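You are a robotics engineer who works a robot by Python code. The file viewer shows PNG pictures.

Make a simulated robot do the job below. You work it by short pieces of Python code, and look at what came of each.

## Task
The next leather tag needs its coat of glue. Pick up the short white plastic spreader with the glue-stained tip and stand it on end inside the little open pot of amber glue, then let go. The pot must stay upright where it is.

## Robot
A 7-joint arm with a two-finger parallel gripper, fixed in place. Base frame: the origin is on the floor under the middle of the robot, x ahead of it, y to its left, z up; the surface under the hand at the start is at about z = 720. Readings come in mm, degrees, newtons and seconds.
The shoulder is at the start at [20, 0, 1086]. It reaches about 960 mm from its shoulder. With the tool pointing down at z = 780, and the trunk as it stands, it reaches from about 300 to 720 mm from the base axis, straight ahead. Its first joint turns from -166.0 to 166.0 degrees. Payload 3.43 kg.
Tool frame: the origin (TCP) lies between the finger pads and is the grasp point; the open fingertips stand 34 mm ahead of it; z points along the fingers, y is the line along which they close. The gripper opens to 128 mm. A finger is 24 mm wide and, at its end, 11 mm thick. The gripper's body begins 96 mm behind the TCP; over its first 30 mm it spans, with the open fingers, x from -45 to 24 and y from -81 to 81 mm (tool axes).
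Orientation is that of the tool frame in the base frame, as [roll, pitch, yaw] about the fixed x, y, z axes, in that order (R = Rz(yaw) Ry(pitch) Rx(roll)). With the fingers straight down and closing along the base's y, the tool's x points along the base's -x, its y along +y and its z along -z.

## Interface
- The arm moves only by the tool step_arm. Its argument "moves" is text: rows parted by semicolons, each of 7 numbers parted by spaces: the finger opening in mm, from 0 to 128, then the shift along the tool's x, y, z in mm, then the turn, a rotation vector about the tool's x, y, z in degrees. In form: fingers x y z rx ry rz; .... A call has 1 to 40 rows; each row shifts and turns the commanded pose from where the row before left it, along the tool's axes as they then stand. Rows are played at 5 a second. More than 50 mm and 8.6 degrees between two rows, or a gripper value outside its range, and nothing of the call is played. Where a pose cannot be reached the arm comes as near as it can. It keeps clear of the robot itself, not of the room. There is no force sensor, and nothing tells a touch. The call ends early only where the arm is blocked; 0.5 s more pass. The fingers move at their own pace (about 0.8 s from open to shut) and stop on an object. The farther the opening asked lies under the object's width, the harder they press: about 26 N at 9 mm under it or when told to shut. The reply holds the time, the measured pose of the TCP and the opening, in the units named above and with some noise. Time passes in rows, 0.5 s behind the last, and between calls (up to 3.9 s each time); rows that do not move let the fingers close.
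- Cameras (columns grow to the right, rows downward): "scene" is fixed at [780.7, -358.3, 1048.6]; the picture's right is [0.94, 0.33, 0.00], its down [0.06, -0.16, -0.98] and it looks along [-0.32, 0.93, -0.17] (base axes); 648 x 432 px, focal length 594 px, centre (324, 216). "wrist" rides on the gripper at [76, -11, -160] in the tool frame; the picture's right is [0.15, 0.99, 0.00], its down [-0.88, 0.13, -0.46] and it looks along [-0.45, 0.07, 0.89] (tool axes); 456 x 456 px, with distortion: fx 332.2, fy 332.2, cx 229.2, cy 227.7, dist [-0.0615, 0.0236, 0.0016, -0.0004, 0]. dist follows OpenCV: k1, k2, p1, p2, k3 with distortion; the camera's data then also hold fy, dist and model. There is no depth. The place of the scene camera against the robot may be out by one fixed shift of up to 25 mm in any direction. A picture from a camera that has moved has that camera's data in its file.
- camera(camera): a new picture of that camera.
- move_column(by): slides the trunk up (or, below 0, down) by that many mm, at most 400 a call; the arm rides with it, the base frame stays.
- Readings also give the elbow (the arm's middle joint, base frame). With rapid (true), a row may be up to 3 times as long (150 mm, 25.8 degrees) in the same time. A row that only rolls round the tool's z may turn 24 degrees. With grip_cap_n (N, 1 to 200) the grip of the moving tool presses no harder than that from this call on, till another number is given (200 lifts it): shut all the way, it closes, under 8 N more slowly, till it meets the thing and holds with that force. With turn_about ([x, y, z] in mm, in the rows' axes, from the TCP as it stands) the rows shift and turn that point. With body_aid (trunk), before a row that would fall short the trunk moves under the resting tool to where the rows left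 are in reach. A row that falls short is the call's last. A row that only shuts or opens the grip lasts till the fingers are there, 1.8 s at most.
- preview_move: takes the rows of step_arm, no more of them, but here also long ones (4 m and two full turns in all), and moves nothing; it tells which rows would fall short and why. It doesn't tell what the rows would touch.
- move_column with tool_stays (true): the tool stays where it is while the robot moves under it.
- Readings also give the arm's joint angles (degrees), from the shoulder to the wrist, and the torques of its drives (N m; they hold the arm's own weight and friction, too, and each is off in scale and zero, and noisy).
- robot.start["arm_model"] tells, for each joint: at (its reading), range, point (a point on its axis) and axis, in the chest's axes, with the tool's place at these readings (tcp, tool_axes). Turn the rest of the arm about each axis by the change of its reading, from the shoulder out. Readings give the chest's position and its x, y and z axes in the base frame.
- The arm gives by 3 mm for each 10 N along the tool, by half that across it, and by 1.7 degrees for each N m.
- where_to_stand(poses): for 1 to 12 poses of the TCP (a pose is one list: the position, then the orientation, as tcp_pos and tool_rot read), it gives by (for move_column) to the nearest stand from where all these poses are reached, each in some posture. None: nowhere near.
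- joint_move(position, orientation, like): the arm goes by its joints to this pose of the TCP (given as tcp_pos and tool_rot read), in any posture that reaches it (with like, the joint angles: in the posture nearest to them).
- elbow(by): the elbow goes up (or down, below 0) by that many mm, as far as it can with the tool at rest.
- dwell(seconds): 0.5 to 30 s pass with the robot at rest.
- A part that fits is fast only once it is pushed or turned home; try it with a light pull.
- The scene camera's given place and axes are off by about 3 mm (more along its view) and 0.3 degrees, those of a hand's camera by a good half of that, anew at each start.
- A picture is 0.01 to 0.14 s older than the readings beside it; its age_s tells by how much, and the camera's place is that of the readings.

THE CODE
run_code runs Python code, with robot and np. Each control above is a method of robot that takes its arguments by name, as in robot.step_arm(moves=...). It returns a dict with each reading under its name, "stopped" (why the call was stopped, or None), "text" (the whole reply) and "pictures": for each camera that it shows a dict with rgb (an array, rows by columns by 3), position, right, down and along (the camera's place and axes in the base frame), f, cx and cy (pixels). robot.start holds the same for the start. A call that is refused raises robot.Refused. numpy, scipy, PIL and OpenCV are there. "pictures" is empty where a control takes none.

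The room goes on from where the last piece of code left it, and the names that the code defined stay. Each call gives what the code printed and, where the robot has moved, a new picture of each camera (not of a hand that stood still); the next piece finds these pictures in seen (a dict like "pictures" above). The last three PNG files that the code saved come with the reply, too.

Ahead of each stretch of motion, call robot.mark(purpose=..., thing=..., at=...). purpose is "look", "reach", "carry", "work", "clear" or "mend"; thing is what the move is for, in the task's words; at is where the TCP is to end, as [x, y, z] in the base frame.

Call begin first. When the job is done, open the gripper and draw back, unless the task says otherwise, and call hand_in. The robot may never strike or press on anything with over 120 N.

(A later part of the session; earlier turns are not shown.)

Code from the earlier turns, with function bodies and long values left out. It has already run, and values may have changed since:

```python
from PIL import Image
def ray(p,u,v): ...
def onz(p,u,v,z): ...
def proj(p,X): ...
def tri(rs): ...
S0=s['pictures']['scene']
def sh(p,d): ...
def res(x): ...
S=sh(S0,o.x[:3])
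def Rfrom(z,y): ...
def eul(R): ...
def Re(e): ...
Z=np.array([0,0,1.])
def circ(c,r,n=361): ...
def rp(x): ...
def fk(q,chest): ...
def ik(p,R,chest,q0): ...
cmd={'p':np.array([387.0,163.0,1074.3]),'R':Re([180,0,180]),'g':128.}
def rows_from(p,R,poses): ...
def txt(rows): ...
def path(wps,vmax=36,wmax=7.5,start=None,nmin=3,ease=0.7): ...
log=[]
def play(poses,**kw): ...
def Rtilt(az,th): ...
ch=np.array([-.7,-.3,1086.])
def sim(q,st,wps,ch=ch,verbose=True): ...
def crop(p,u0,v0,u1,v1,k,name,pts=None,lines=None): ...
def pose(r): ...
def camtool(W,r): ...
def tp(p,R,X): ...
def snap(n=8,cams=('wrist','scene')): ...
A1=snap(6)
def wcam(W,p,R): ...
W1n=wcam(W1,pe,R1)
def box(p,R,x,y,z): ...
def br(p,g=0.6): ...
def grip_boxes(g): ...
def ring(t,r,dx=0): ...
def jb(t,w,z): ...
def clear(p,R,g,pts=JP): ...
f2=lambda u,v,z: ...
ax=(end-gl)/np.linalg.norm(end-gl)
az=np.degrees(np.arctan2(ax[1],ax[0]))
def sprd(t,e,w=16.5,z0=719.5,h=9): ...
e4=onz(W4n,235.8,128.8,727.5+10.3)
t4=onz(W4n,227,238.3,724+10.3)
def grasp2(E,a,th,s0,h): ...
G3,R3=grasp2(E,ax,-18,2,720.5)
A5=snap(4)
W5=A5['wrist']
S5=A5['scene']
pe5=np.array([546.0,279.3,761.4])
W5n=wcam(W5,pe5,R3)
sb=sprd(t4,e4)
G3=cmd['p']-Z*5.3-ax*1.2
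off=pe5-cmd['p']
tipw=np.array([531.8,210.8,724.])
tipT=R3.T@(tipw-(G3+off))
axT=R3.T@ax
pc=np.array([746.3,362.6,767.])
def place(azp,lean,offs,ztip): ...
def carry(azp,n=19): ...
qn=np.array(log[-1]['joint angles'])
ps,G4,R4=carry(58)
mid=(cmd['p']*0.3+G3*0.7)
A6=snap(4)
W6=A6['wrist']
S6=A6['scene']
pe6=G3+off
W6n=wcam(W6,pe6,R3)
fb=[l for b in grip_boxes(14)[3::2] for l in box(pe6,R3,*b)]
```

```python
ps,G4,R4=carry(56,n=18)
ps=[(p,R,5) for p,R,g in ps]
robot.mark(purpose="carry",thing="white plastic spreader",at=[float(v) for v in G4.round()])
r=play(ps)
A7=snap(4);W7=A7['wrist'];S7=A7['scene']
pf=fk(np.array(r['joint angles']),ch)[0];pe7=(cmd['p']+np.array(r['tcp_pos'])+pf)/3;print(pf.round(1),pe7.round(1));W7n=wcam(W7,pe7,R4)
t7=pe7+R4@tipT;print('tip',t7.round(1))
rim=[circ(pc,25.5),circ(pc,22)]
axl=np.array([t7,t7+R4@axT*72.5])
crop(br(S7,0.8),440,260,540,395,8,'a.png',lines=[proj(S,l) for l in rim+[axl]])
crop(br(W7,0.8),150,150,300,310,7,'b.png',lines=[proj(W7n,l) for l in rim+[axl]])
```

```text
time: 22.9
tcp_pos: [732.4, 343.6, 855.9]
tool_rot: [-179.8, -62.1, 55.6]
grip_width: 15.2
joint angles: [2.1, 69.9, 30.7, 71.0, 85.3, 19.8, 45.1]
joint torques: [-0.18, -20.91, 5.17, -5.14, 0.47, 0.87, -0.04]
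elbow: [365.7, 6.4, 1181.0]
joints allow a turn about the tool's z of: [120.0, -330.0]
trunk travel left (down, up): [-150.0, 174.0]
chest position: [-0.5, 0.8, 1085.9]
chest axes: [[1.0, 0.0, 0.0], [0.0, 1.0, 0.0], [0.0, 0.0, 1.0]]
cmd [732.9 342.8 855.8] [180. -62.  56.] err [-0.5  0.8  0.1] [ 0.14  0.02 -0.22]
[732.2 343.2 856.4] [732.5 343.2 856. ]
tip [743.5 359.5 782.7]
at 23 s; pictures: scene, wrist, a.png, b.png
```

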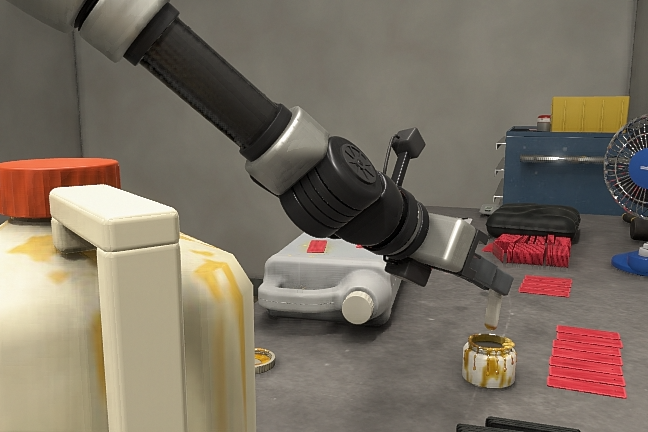

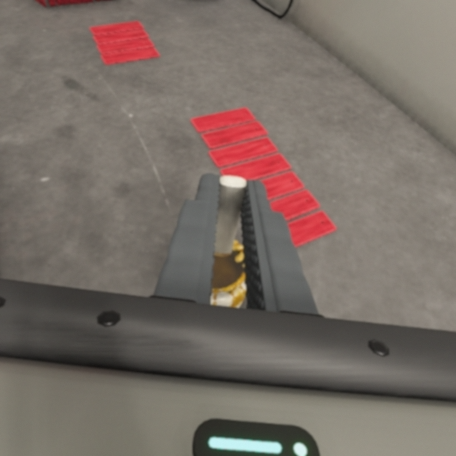

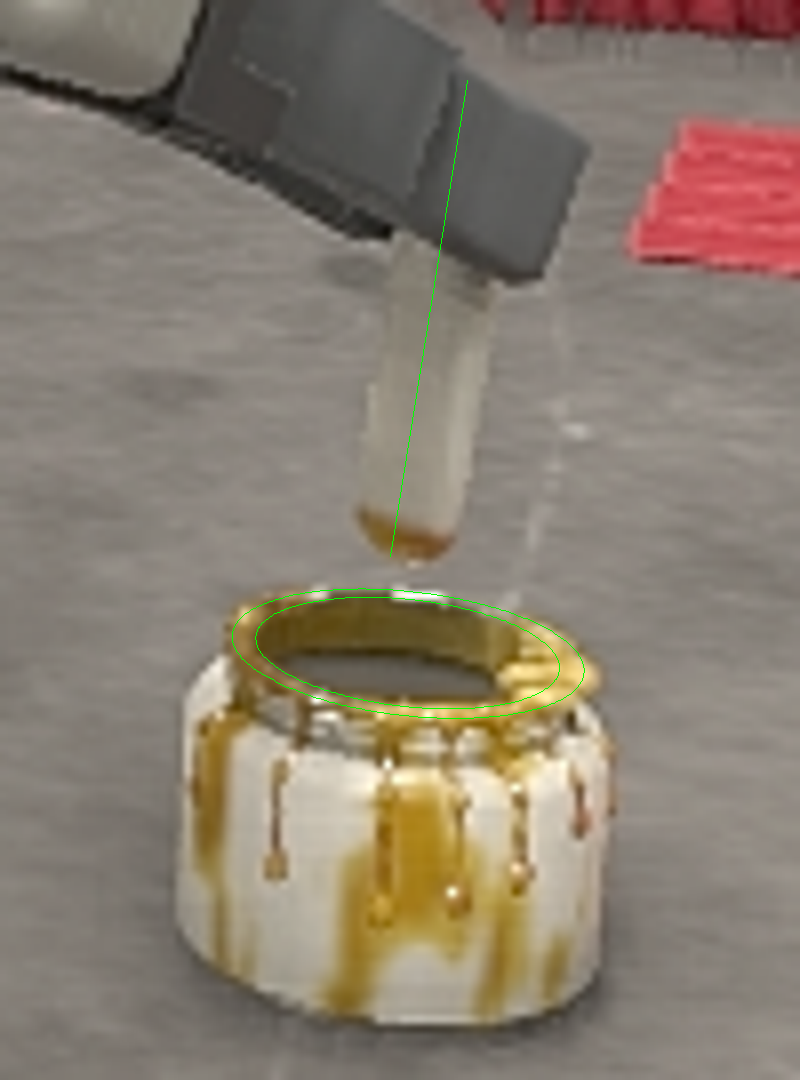

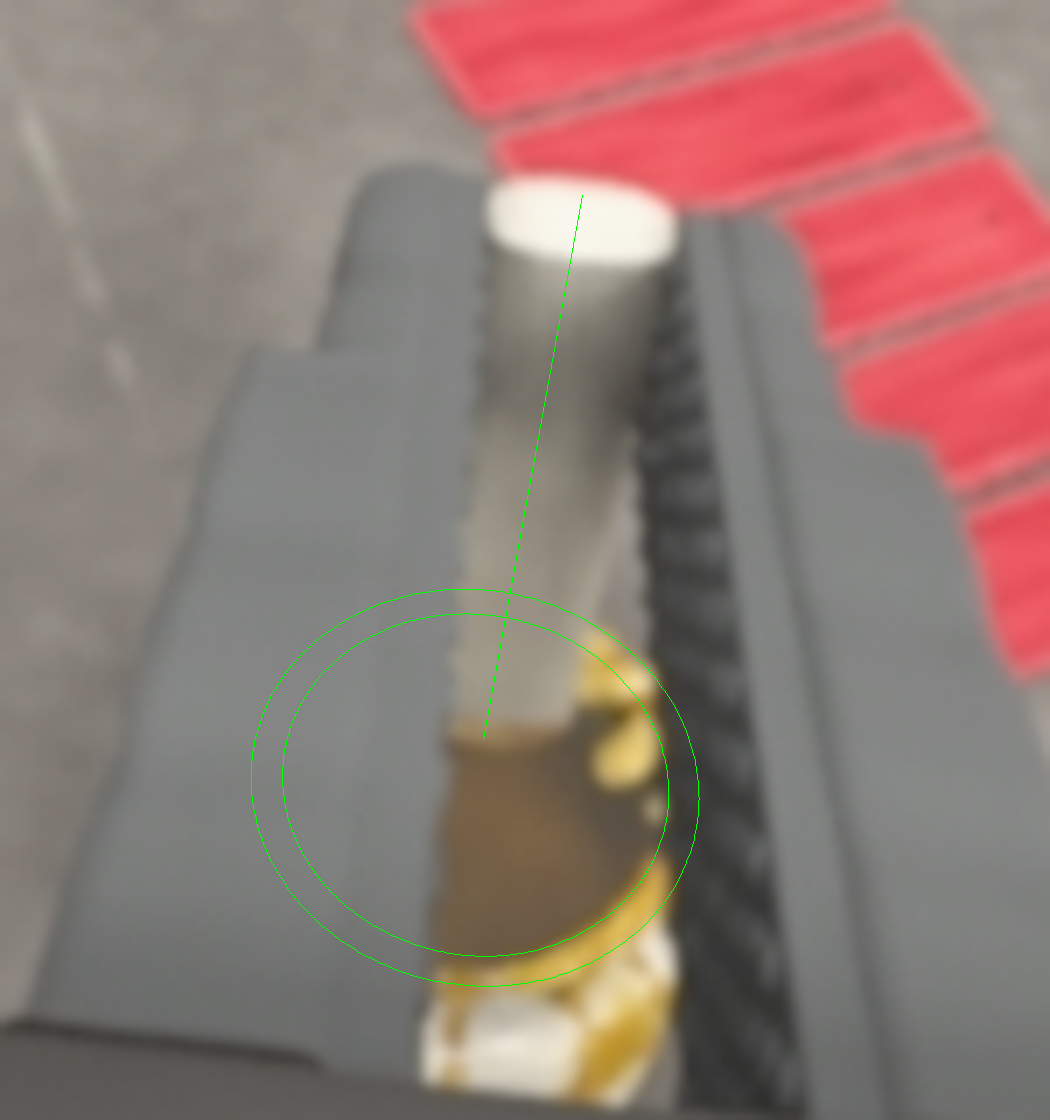

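```python
def hitcyl(W,u,v,r):
    o,d=ray(W,u,v);a=d[:2]@d[:2];b=2*d[:2]@(o[:2]-pc[:2]);c=(o[:2]-pc[:2])@(o[:2]-pc[:2])-r*r
    t=(-b+np.sqrt(b*b-4*a*c))/(2*a);return (o+t*d).round(1)
for u,v in((575,260),(625,440),(600,590)): print('W1',hitcyl(W1n,310+u/9-.5,180+v/9-.5,29))
for u,v in((545,775),(585,840),(605,890)): print('W7',hitcyl(W7n,150+u/7-.5,150+v/7-.5,29))
for u,v in((595,770),(625,790),(580,680),(650,860),(560,945),(460,972)): print('rim',(onz(W7n,150+u/7-.5,150+v/7-.5,767)-pc).round(1))
crop(br(A1['wrist'],0.6),330,190,410,270,11,'a.png',lines=[proj(W1n,circ([pc[0],pc[1],z],29)) for z in(722,735)])
crop(br(W7,0.6),200,230,260,312,11,'b.png',lines=[proj(W7n,circ([pc[0],pc[1],z],29)) for z in(722,735)])
```

```text
W1 [768.2 381.6 733. ]
W1 [775.2 360.8 727.2]
W1 [768.6 344.1 730.7]
W7 [770.7 378.3 722.2]
W7 [774.1 370.8 713.2]
W7 [775.2 365.2 706.8]
rim [12.7 -5.2  0. ]
rim [14.5 -8.9  0. ]
rim [17.2  6.   0. ]
rim [ 12.4 -17.8   0. ]
rim [ -1.9 -22.2   0. ]
rim [-13.2 -20.1   0. ]
at 23 s; pictures: a.png, b.png
```

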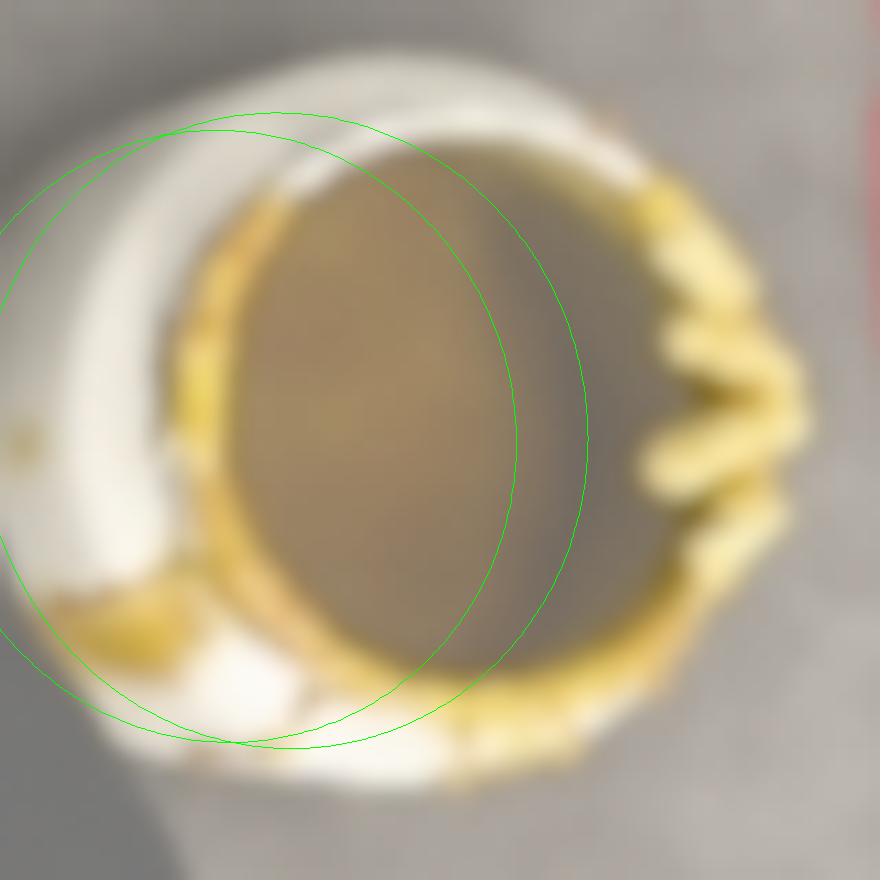

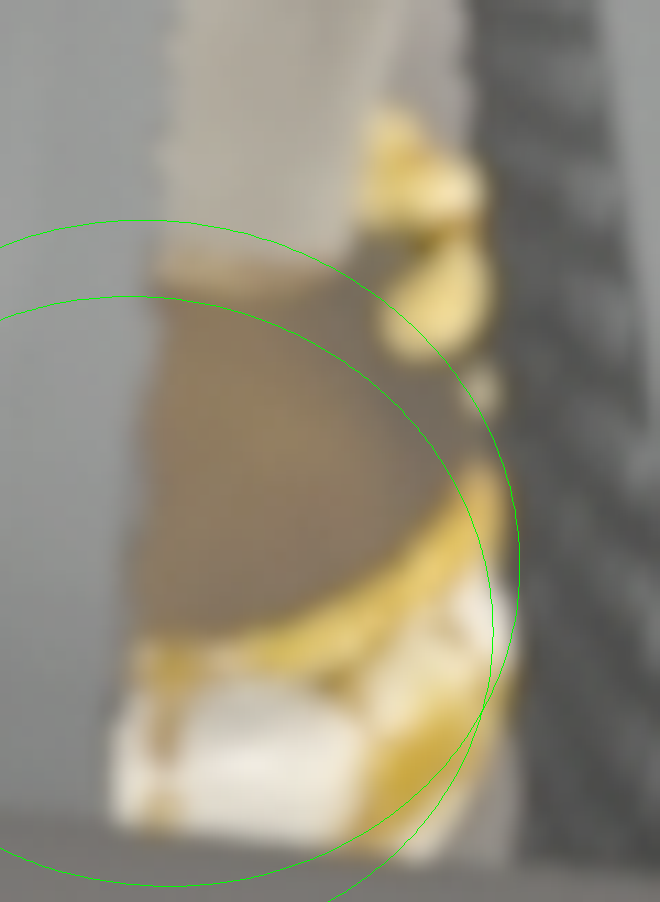

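```python
h=np.array([np.cos(np.radians(56)),np.sin(np.radians(56)),0]);l=np.cross(Z,h)
tF=pc+4.2*h+4.2*l;tF[2]=725.3
G4=tF-R4@tipT-(pe7-cmd['p']);print(G4,tp(G4,R4,[[-12,0,34]]))
d=G4-cmd['p'];p0_=cmd['p'].copy()
ps=[(p0_+d*[a,a,b],R4,5) for a,b in((.25,.08),(.6,.24),(.85,.44),(1,.64),(1,.8),(1,.91),(1,.97),(1,1))]
robot.mark(purpose="carry",thing="white plastic spreader",at=[float(v) for v in G4.round()])
r=play(ps)
A8=snap(4);W8=A8['wrist'];S8=A8['scene']
pf=fk(np.array(r['joint angles']),ch)[0];pe8=(cmd['p']+np.array(r['tcp_pos'])+pf)/3;print(pf.round(1),pe8.round(1));W8n=wcam(W8,pe8,R4)
t8=pe8+R4@tipT;print('tip',t8.round(1));axl=np.array([t8,t8+R4@axT*72.5])
crop(br(S8,0.8),440,290,540,395,9,'a.png',lines=[proj(S,l_) for l_ in rim+[axl]])
crop(br(W8,0.8),150,150,300,310,7,'b.png',lines=[proj(W8n,l_) for l_ in rim+[axl]])
```

```text
[734.59108816 351.69478959 798.34245755] [[748.22787911 371.9121636  771.7850533 ]]
time: 24.9
tcp_pos: [734.2, 351.2, 799.2]
tool_rot: [-179.9, -62.1, 55.7]
grip_width: 15.2
joint angles: [1.0, 77.8, 31.6, 65.5, 87.0, 19.8, 39.7]
joint torques: [-1.05, -20.74, 5.03, -5.23, 0.37, 0.85, -0.08]
elbow: [378.5, 14.7, 1132.0]
joints allow a turn about the tool's z of: [130.0, -330.0]
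trunk travel left (down, up): [-150.0, 174.0]
chest position: [-0.5, 0.8, 1085.9]
chest axes: [[1.0, 0.0, 0.0], [0.0, 1.0, 0.0], [0.0, 0.0, 1.0]]
cmd [734.6 351.7 798.3] [180. -62.  56.] err [-0.4 -0.5  0.9] [ 0.11 -0.02 -0.21]
[733.8 351.1 799.9] [734.2 351.3 799.1]
tip [745.2 367.6 725.9]
at 25 s; pictures: scene, wrist, a.png, b.png
```

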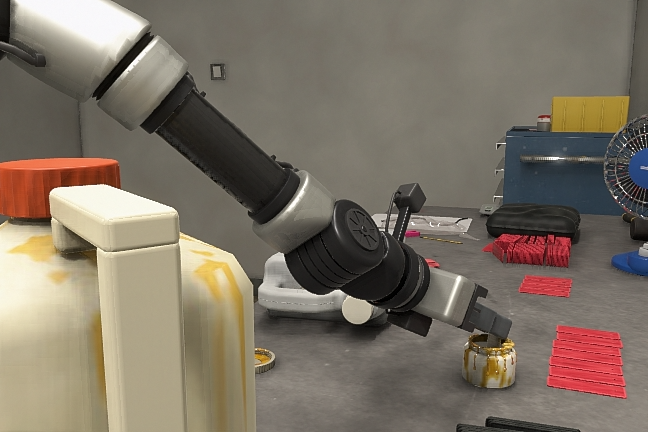

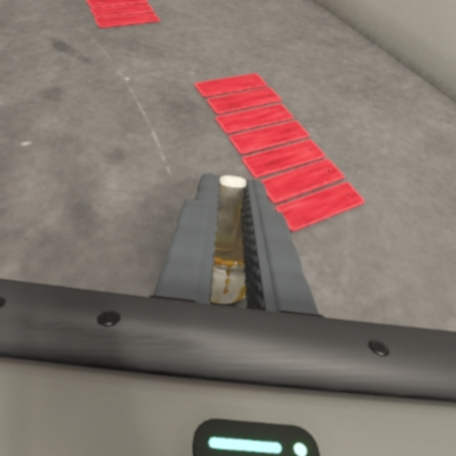

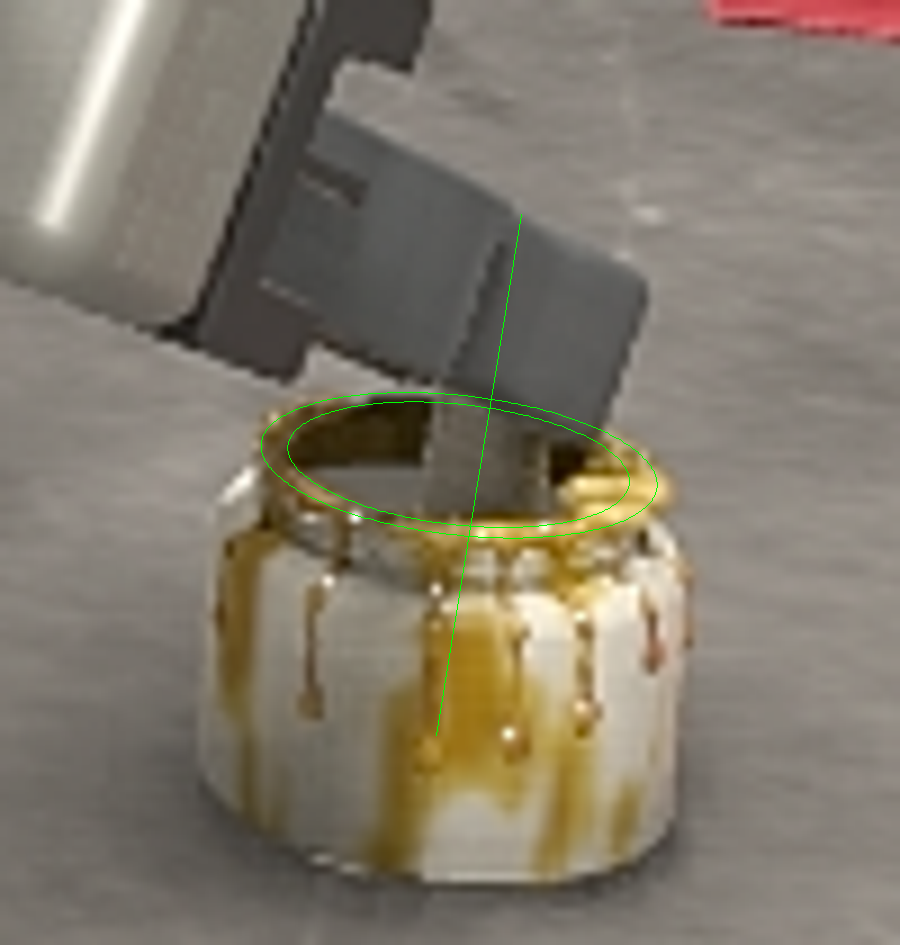

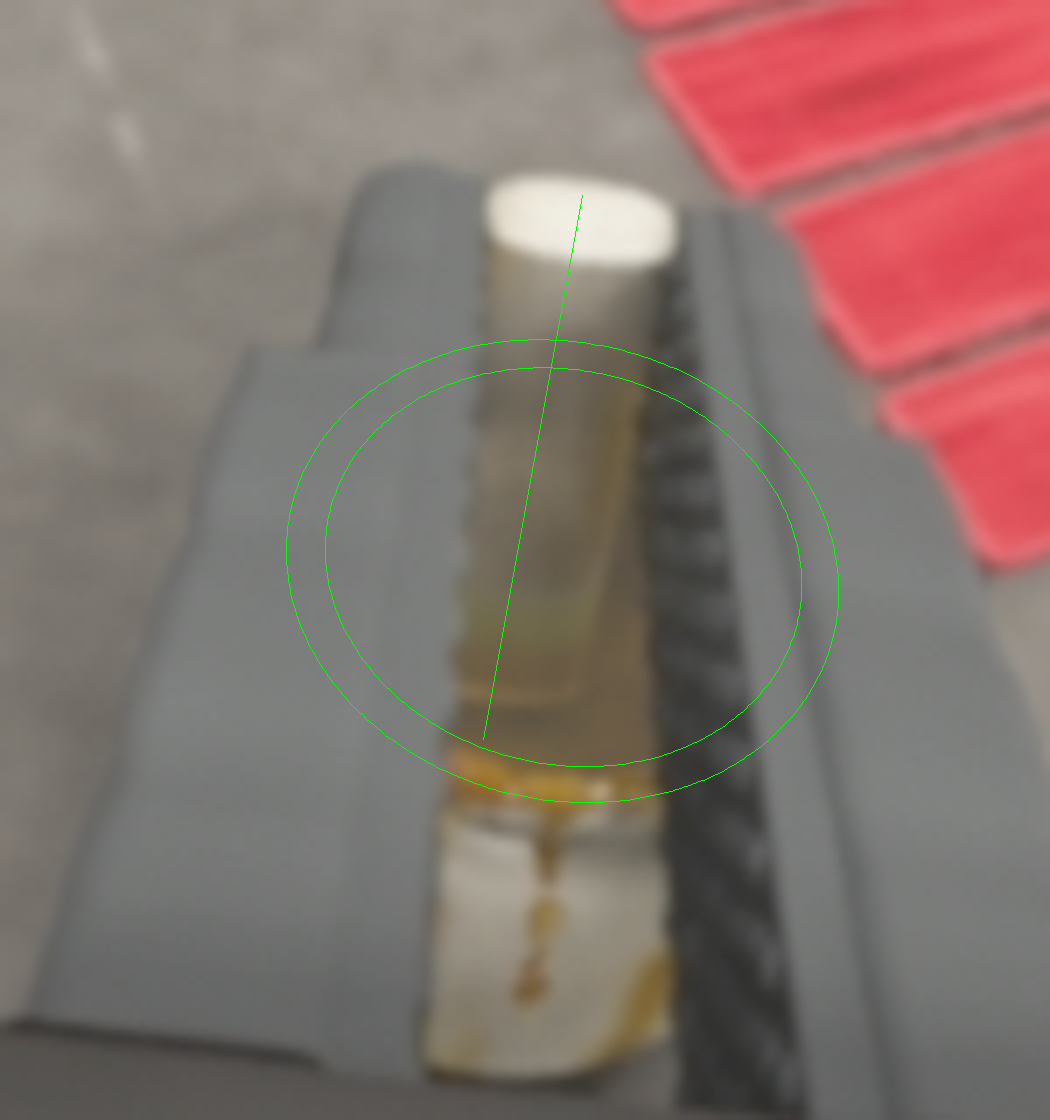

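```python
G5=cmd['p']-Z*1.5
Gend=G5-R4[:,2]*90+Z*65
robot.mark(purpose="clear",thing="white plastic spreader",at=[float(v) for v in Gend.round()])
rel=[(G5,R4,5),(G5,R4,20),(G5,R4,28),(G5,R4,36),(G5,R4,38)]
ps=rel+path([(G5-R4[:,2]*22+Z*12,R4,44),(Gend,R4,60)],vmax=20,start={'p':G5,'R':R4,'g':38},ease=1.0)
pv=robot.preview_move(moves=txt(rows_from(cmd['p'],cmd['R'],ps)))['text'];print(pv)
r=play(ps)
A9=snap(4);W9=A9['wrist'];S9=A9['scene'];W9n=wcam(W9,(cmd['p']+np.array(r['tcp_pos']))/2,R4)
crop(br(S9,0.9),440,290,540,395,9,'a.png',lines=[proj(S,l_) for l_ in rim])
crop(br(W9,0.9),160,170,300,310,7,'b.png',lines=[proj(W9n,l_) for l_ in rim])
```

```text
every row is in reach
time: 28.7
tcp_pos: [689.9, 286.1, 904.6]
tool_rot: [179.8, -62.1, 56.1]
grip_width: 60.0
joint angles: [13.5, 59.6, 36.1, 88.6, 91.5, 19.8, 35.0]
joint torques: [-0.67, -18.56, 5.83, -4.6, 0.38, 0.95, -0.03]
elbow: [339.9, -53.1, 1243.8]
joints allow a turn about the tool's z of: [130.0, -210.0]
trunk travel left (down, up): [-150.0, 174.0]
chest position: [-0.5, 0.8, 1085.9]
chest axes: [[1.0, 0.0, 0.0], [0.0, 1.0, 0.0], [0.0, 0.0, 1.0]]
cmd [690.2 285.8 904.1] [180. -62.  56.] err [-0.3  0.3  0.5] [ 0.03 -0.13 -0.08]
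at 29 s; pictures: scene, wrist, a.png, b.png
```

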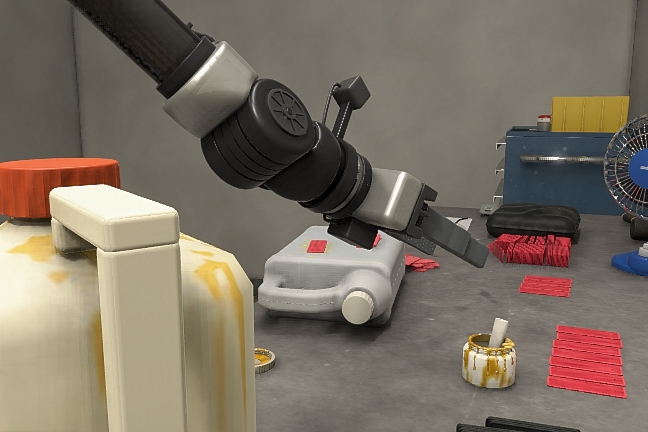

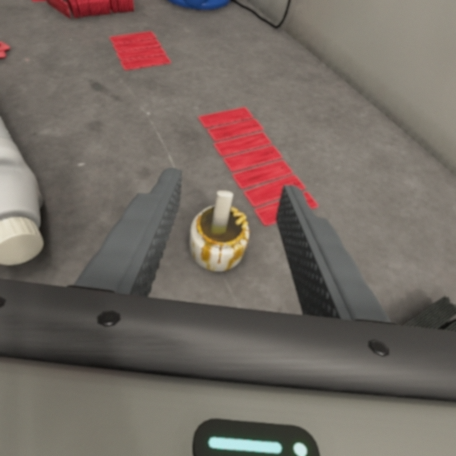

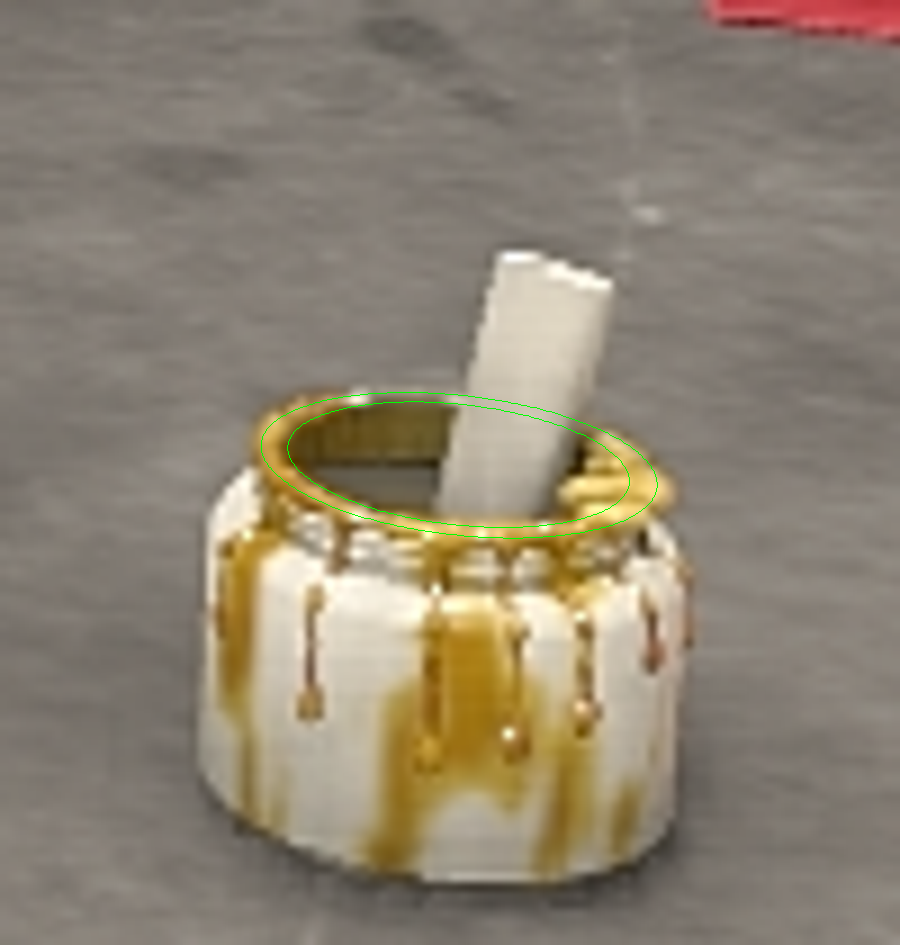

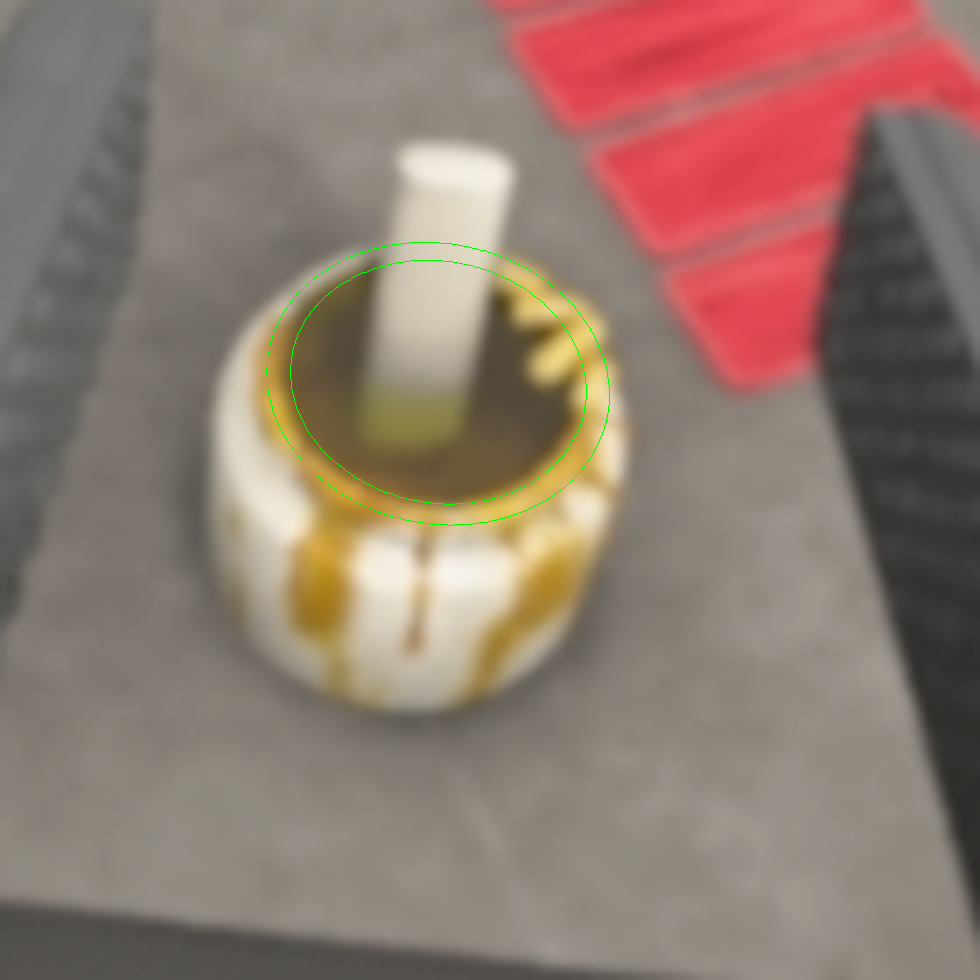

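```python
A10=snap(6)
top,e=tri([ray(W9n,160+456/7-.5,170+168/7-.5),ray(S,440+555/9,290+270/9)])
print('top',top.round(1),e,'lean',np.degrees(np.arccos(np.clip((top[2]-722.5)/np.linalg.norm(top-[746.5,366,722.5]),0,1))).round(1))
a=A10['scene']['rgb'].astype(float);b=A9['scene']['rgb'].astype(float)
print('change since release',np.abs(a-b)[310:392,458:520].mean().round(2))
d=np.abs(a-S0['rgb']).max(2)
Image.fromarray(np.clip(d*3,0,255).astype(np.uint8)).resize((1296,864)).save('a.png')
Image.fromarray(A10['scene']['rgb']).resize((1296,864),Image.BICUBIC).save('b.png')
```

```text
top [757.  381.8 788.7] [np.float64(0.18537906452436956), np.float64(0.1853790645244716)] lean 16.0
change since release 0.39
at 29 s; pictures: a.png, b.png
```

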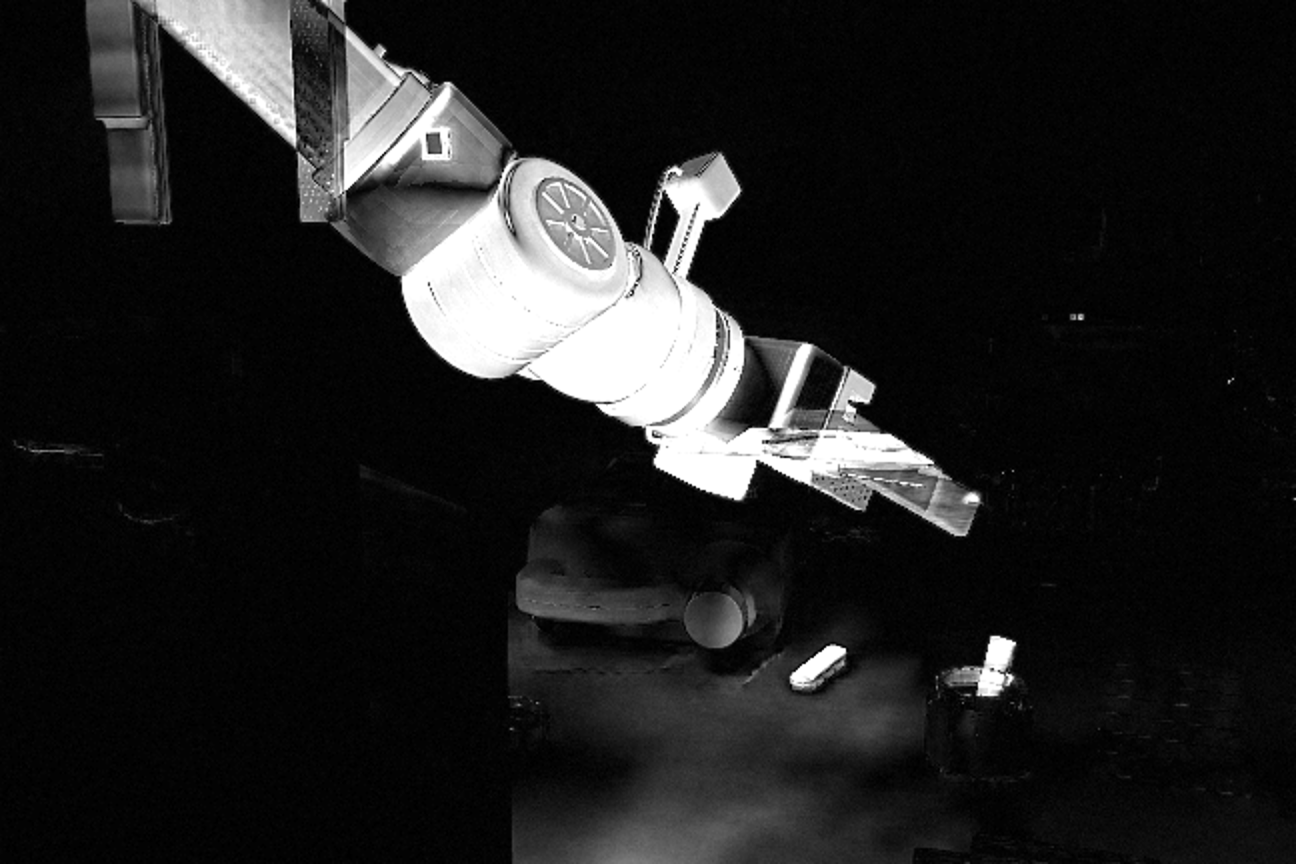

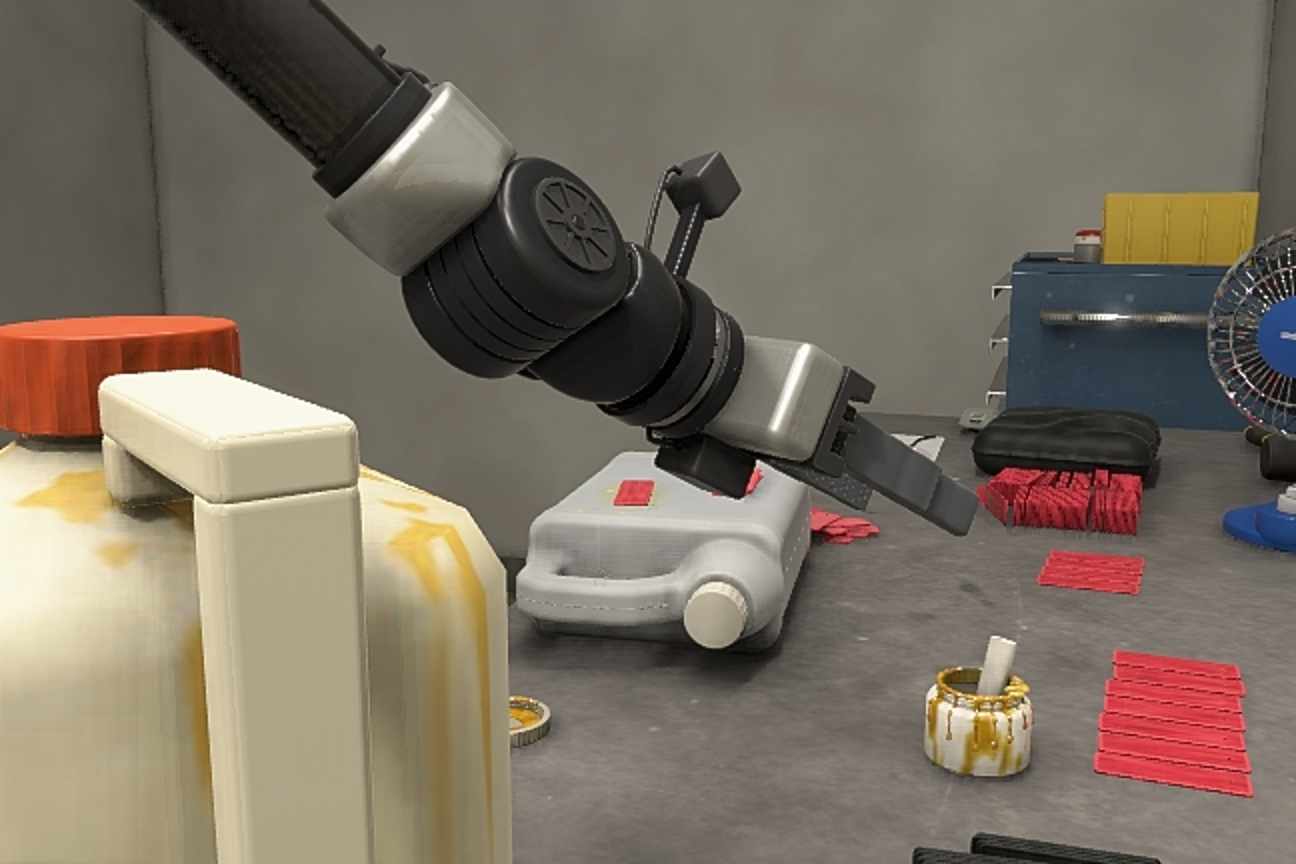

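Request:
hand_in()

```text
Handed in.
```

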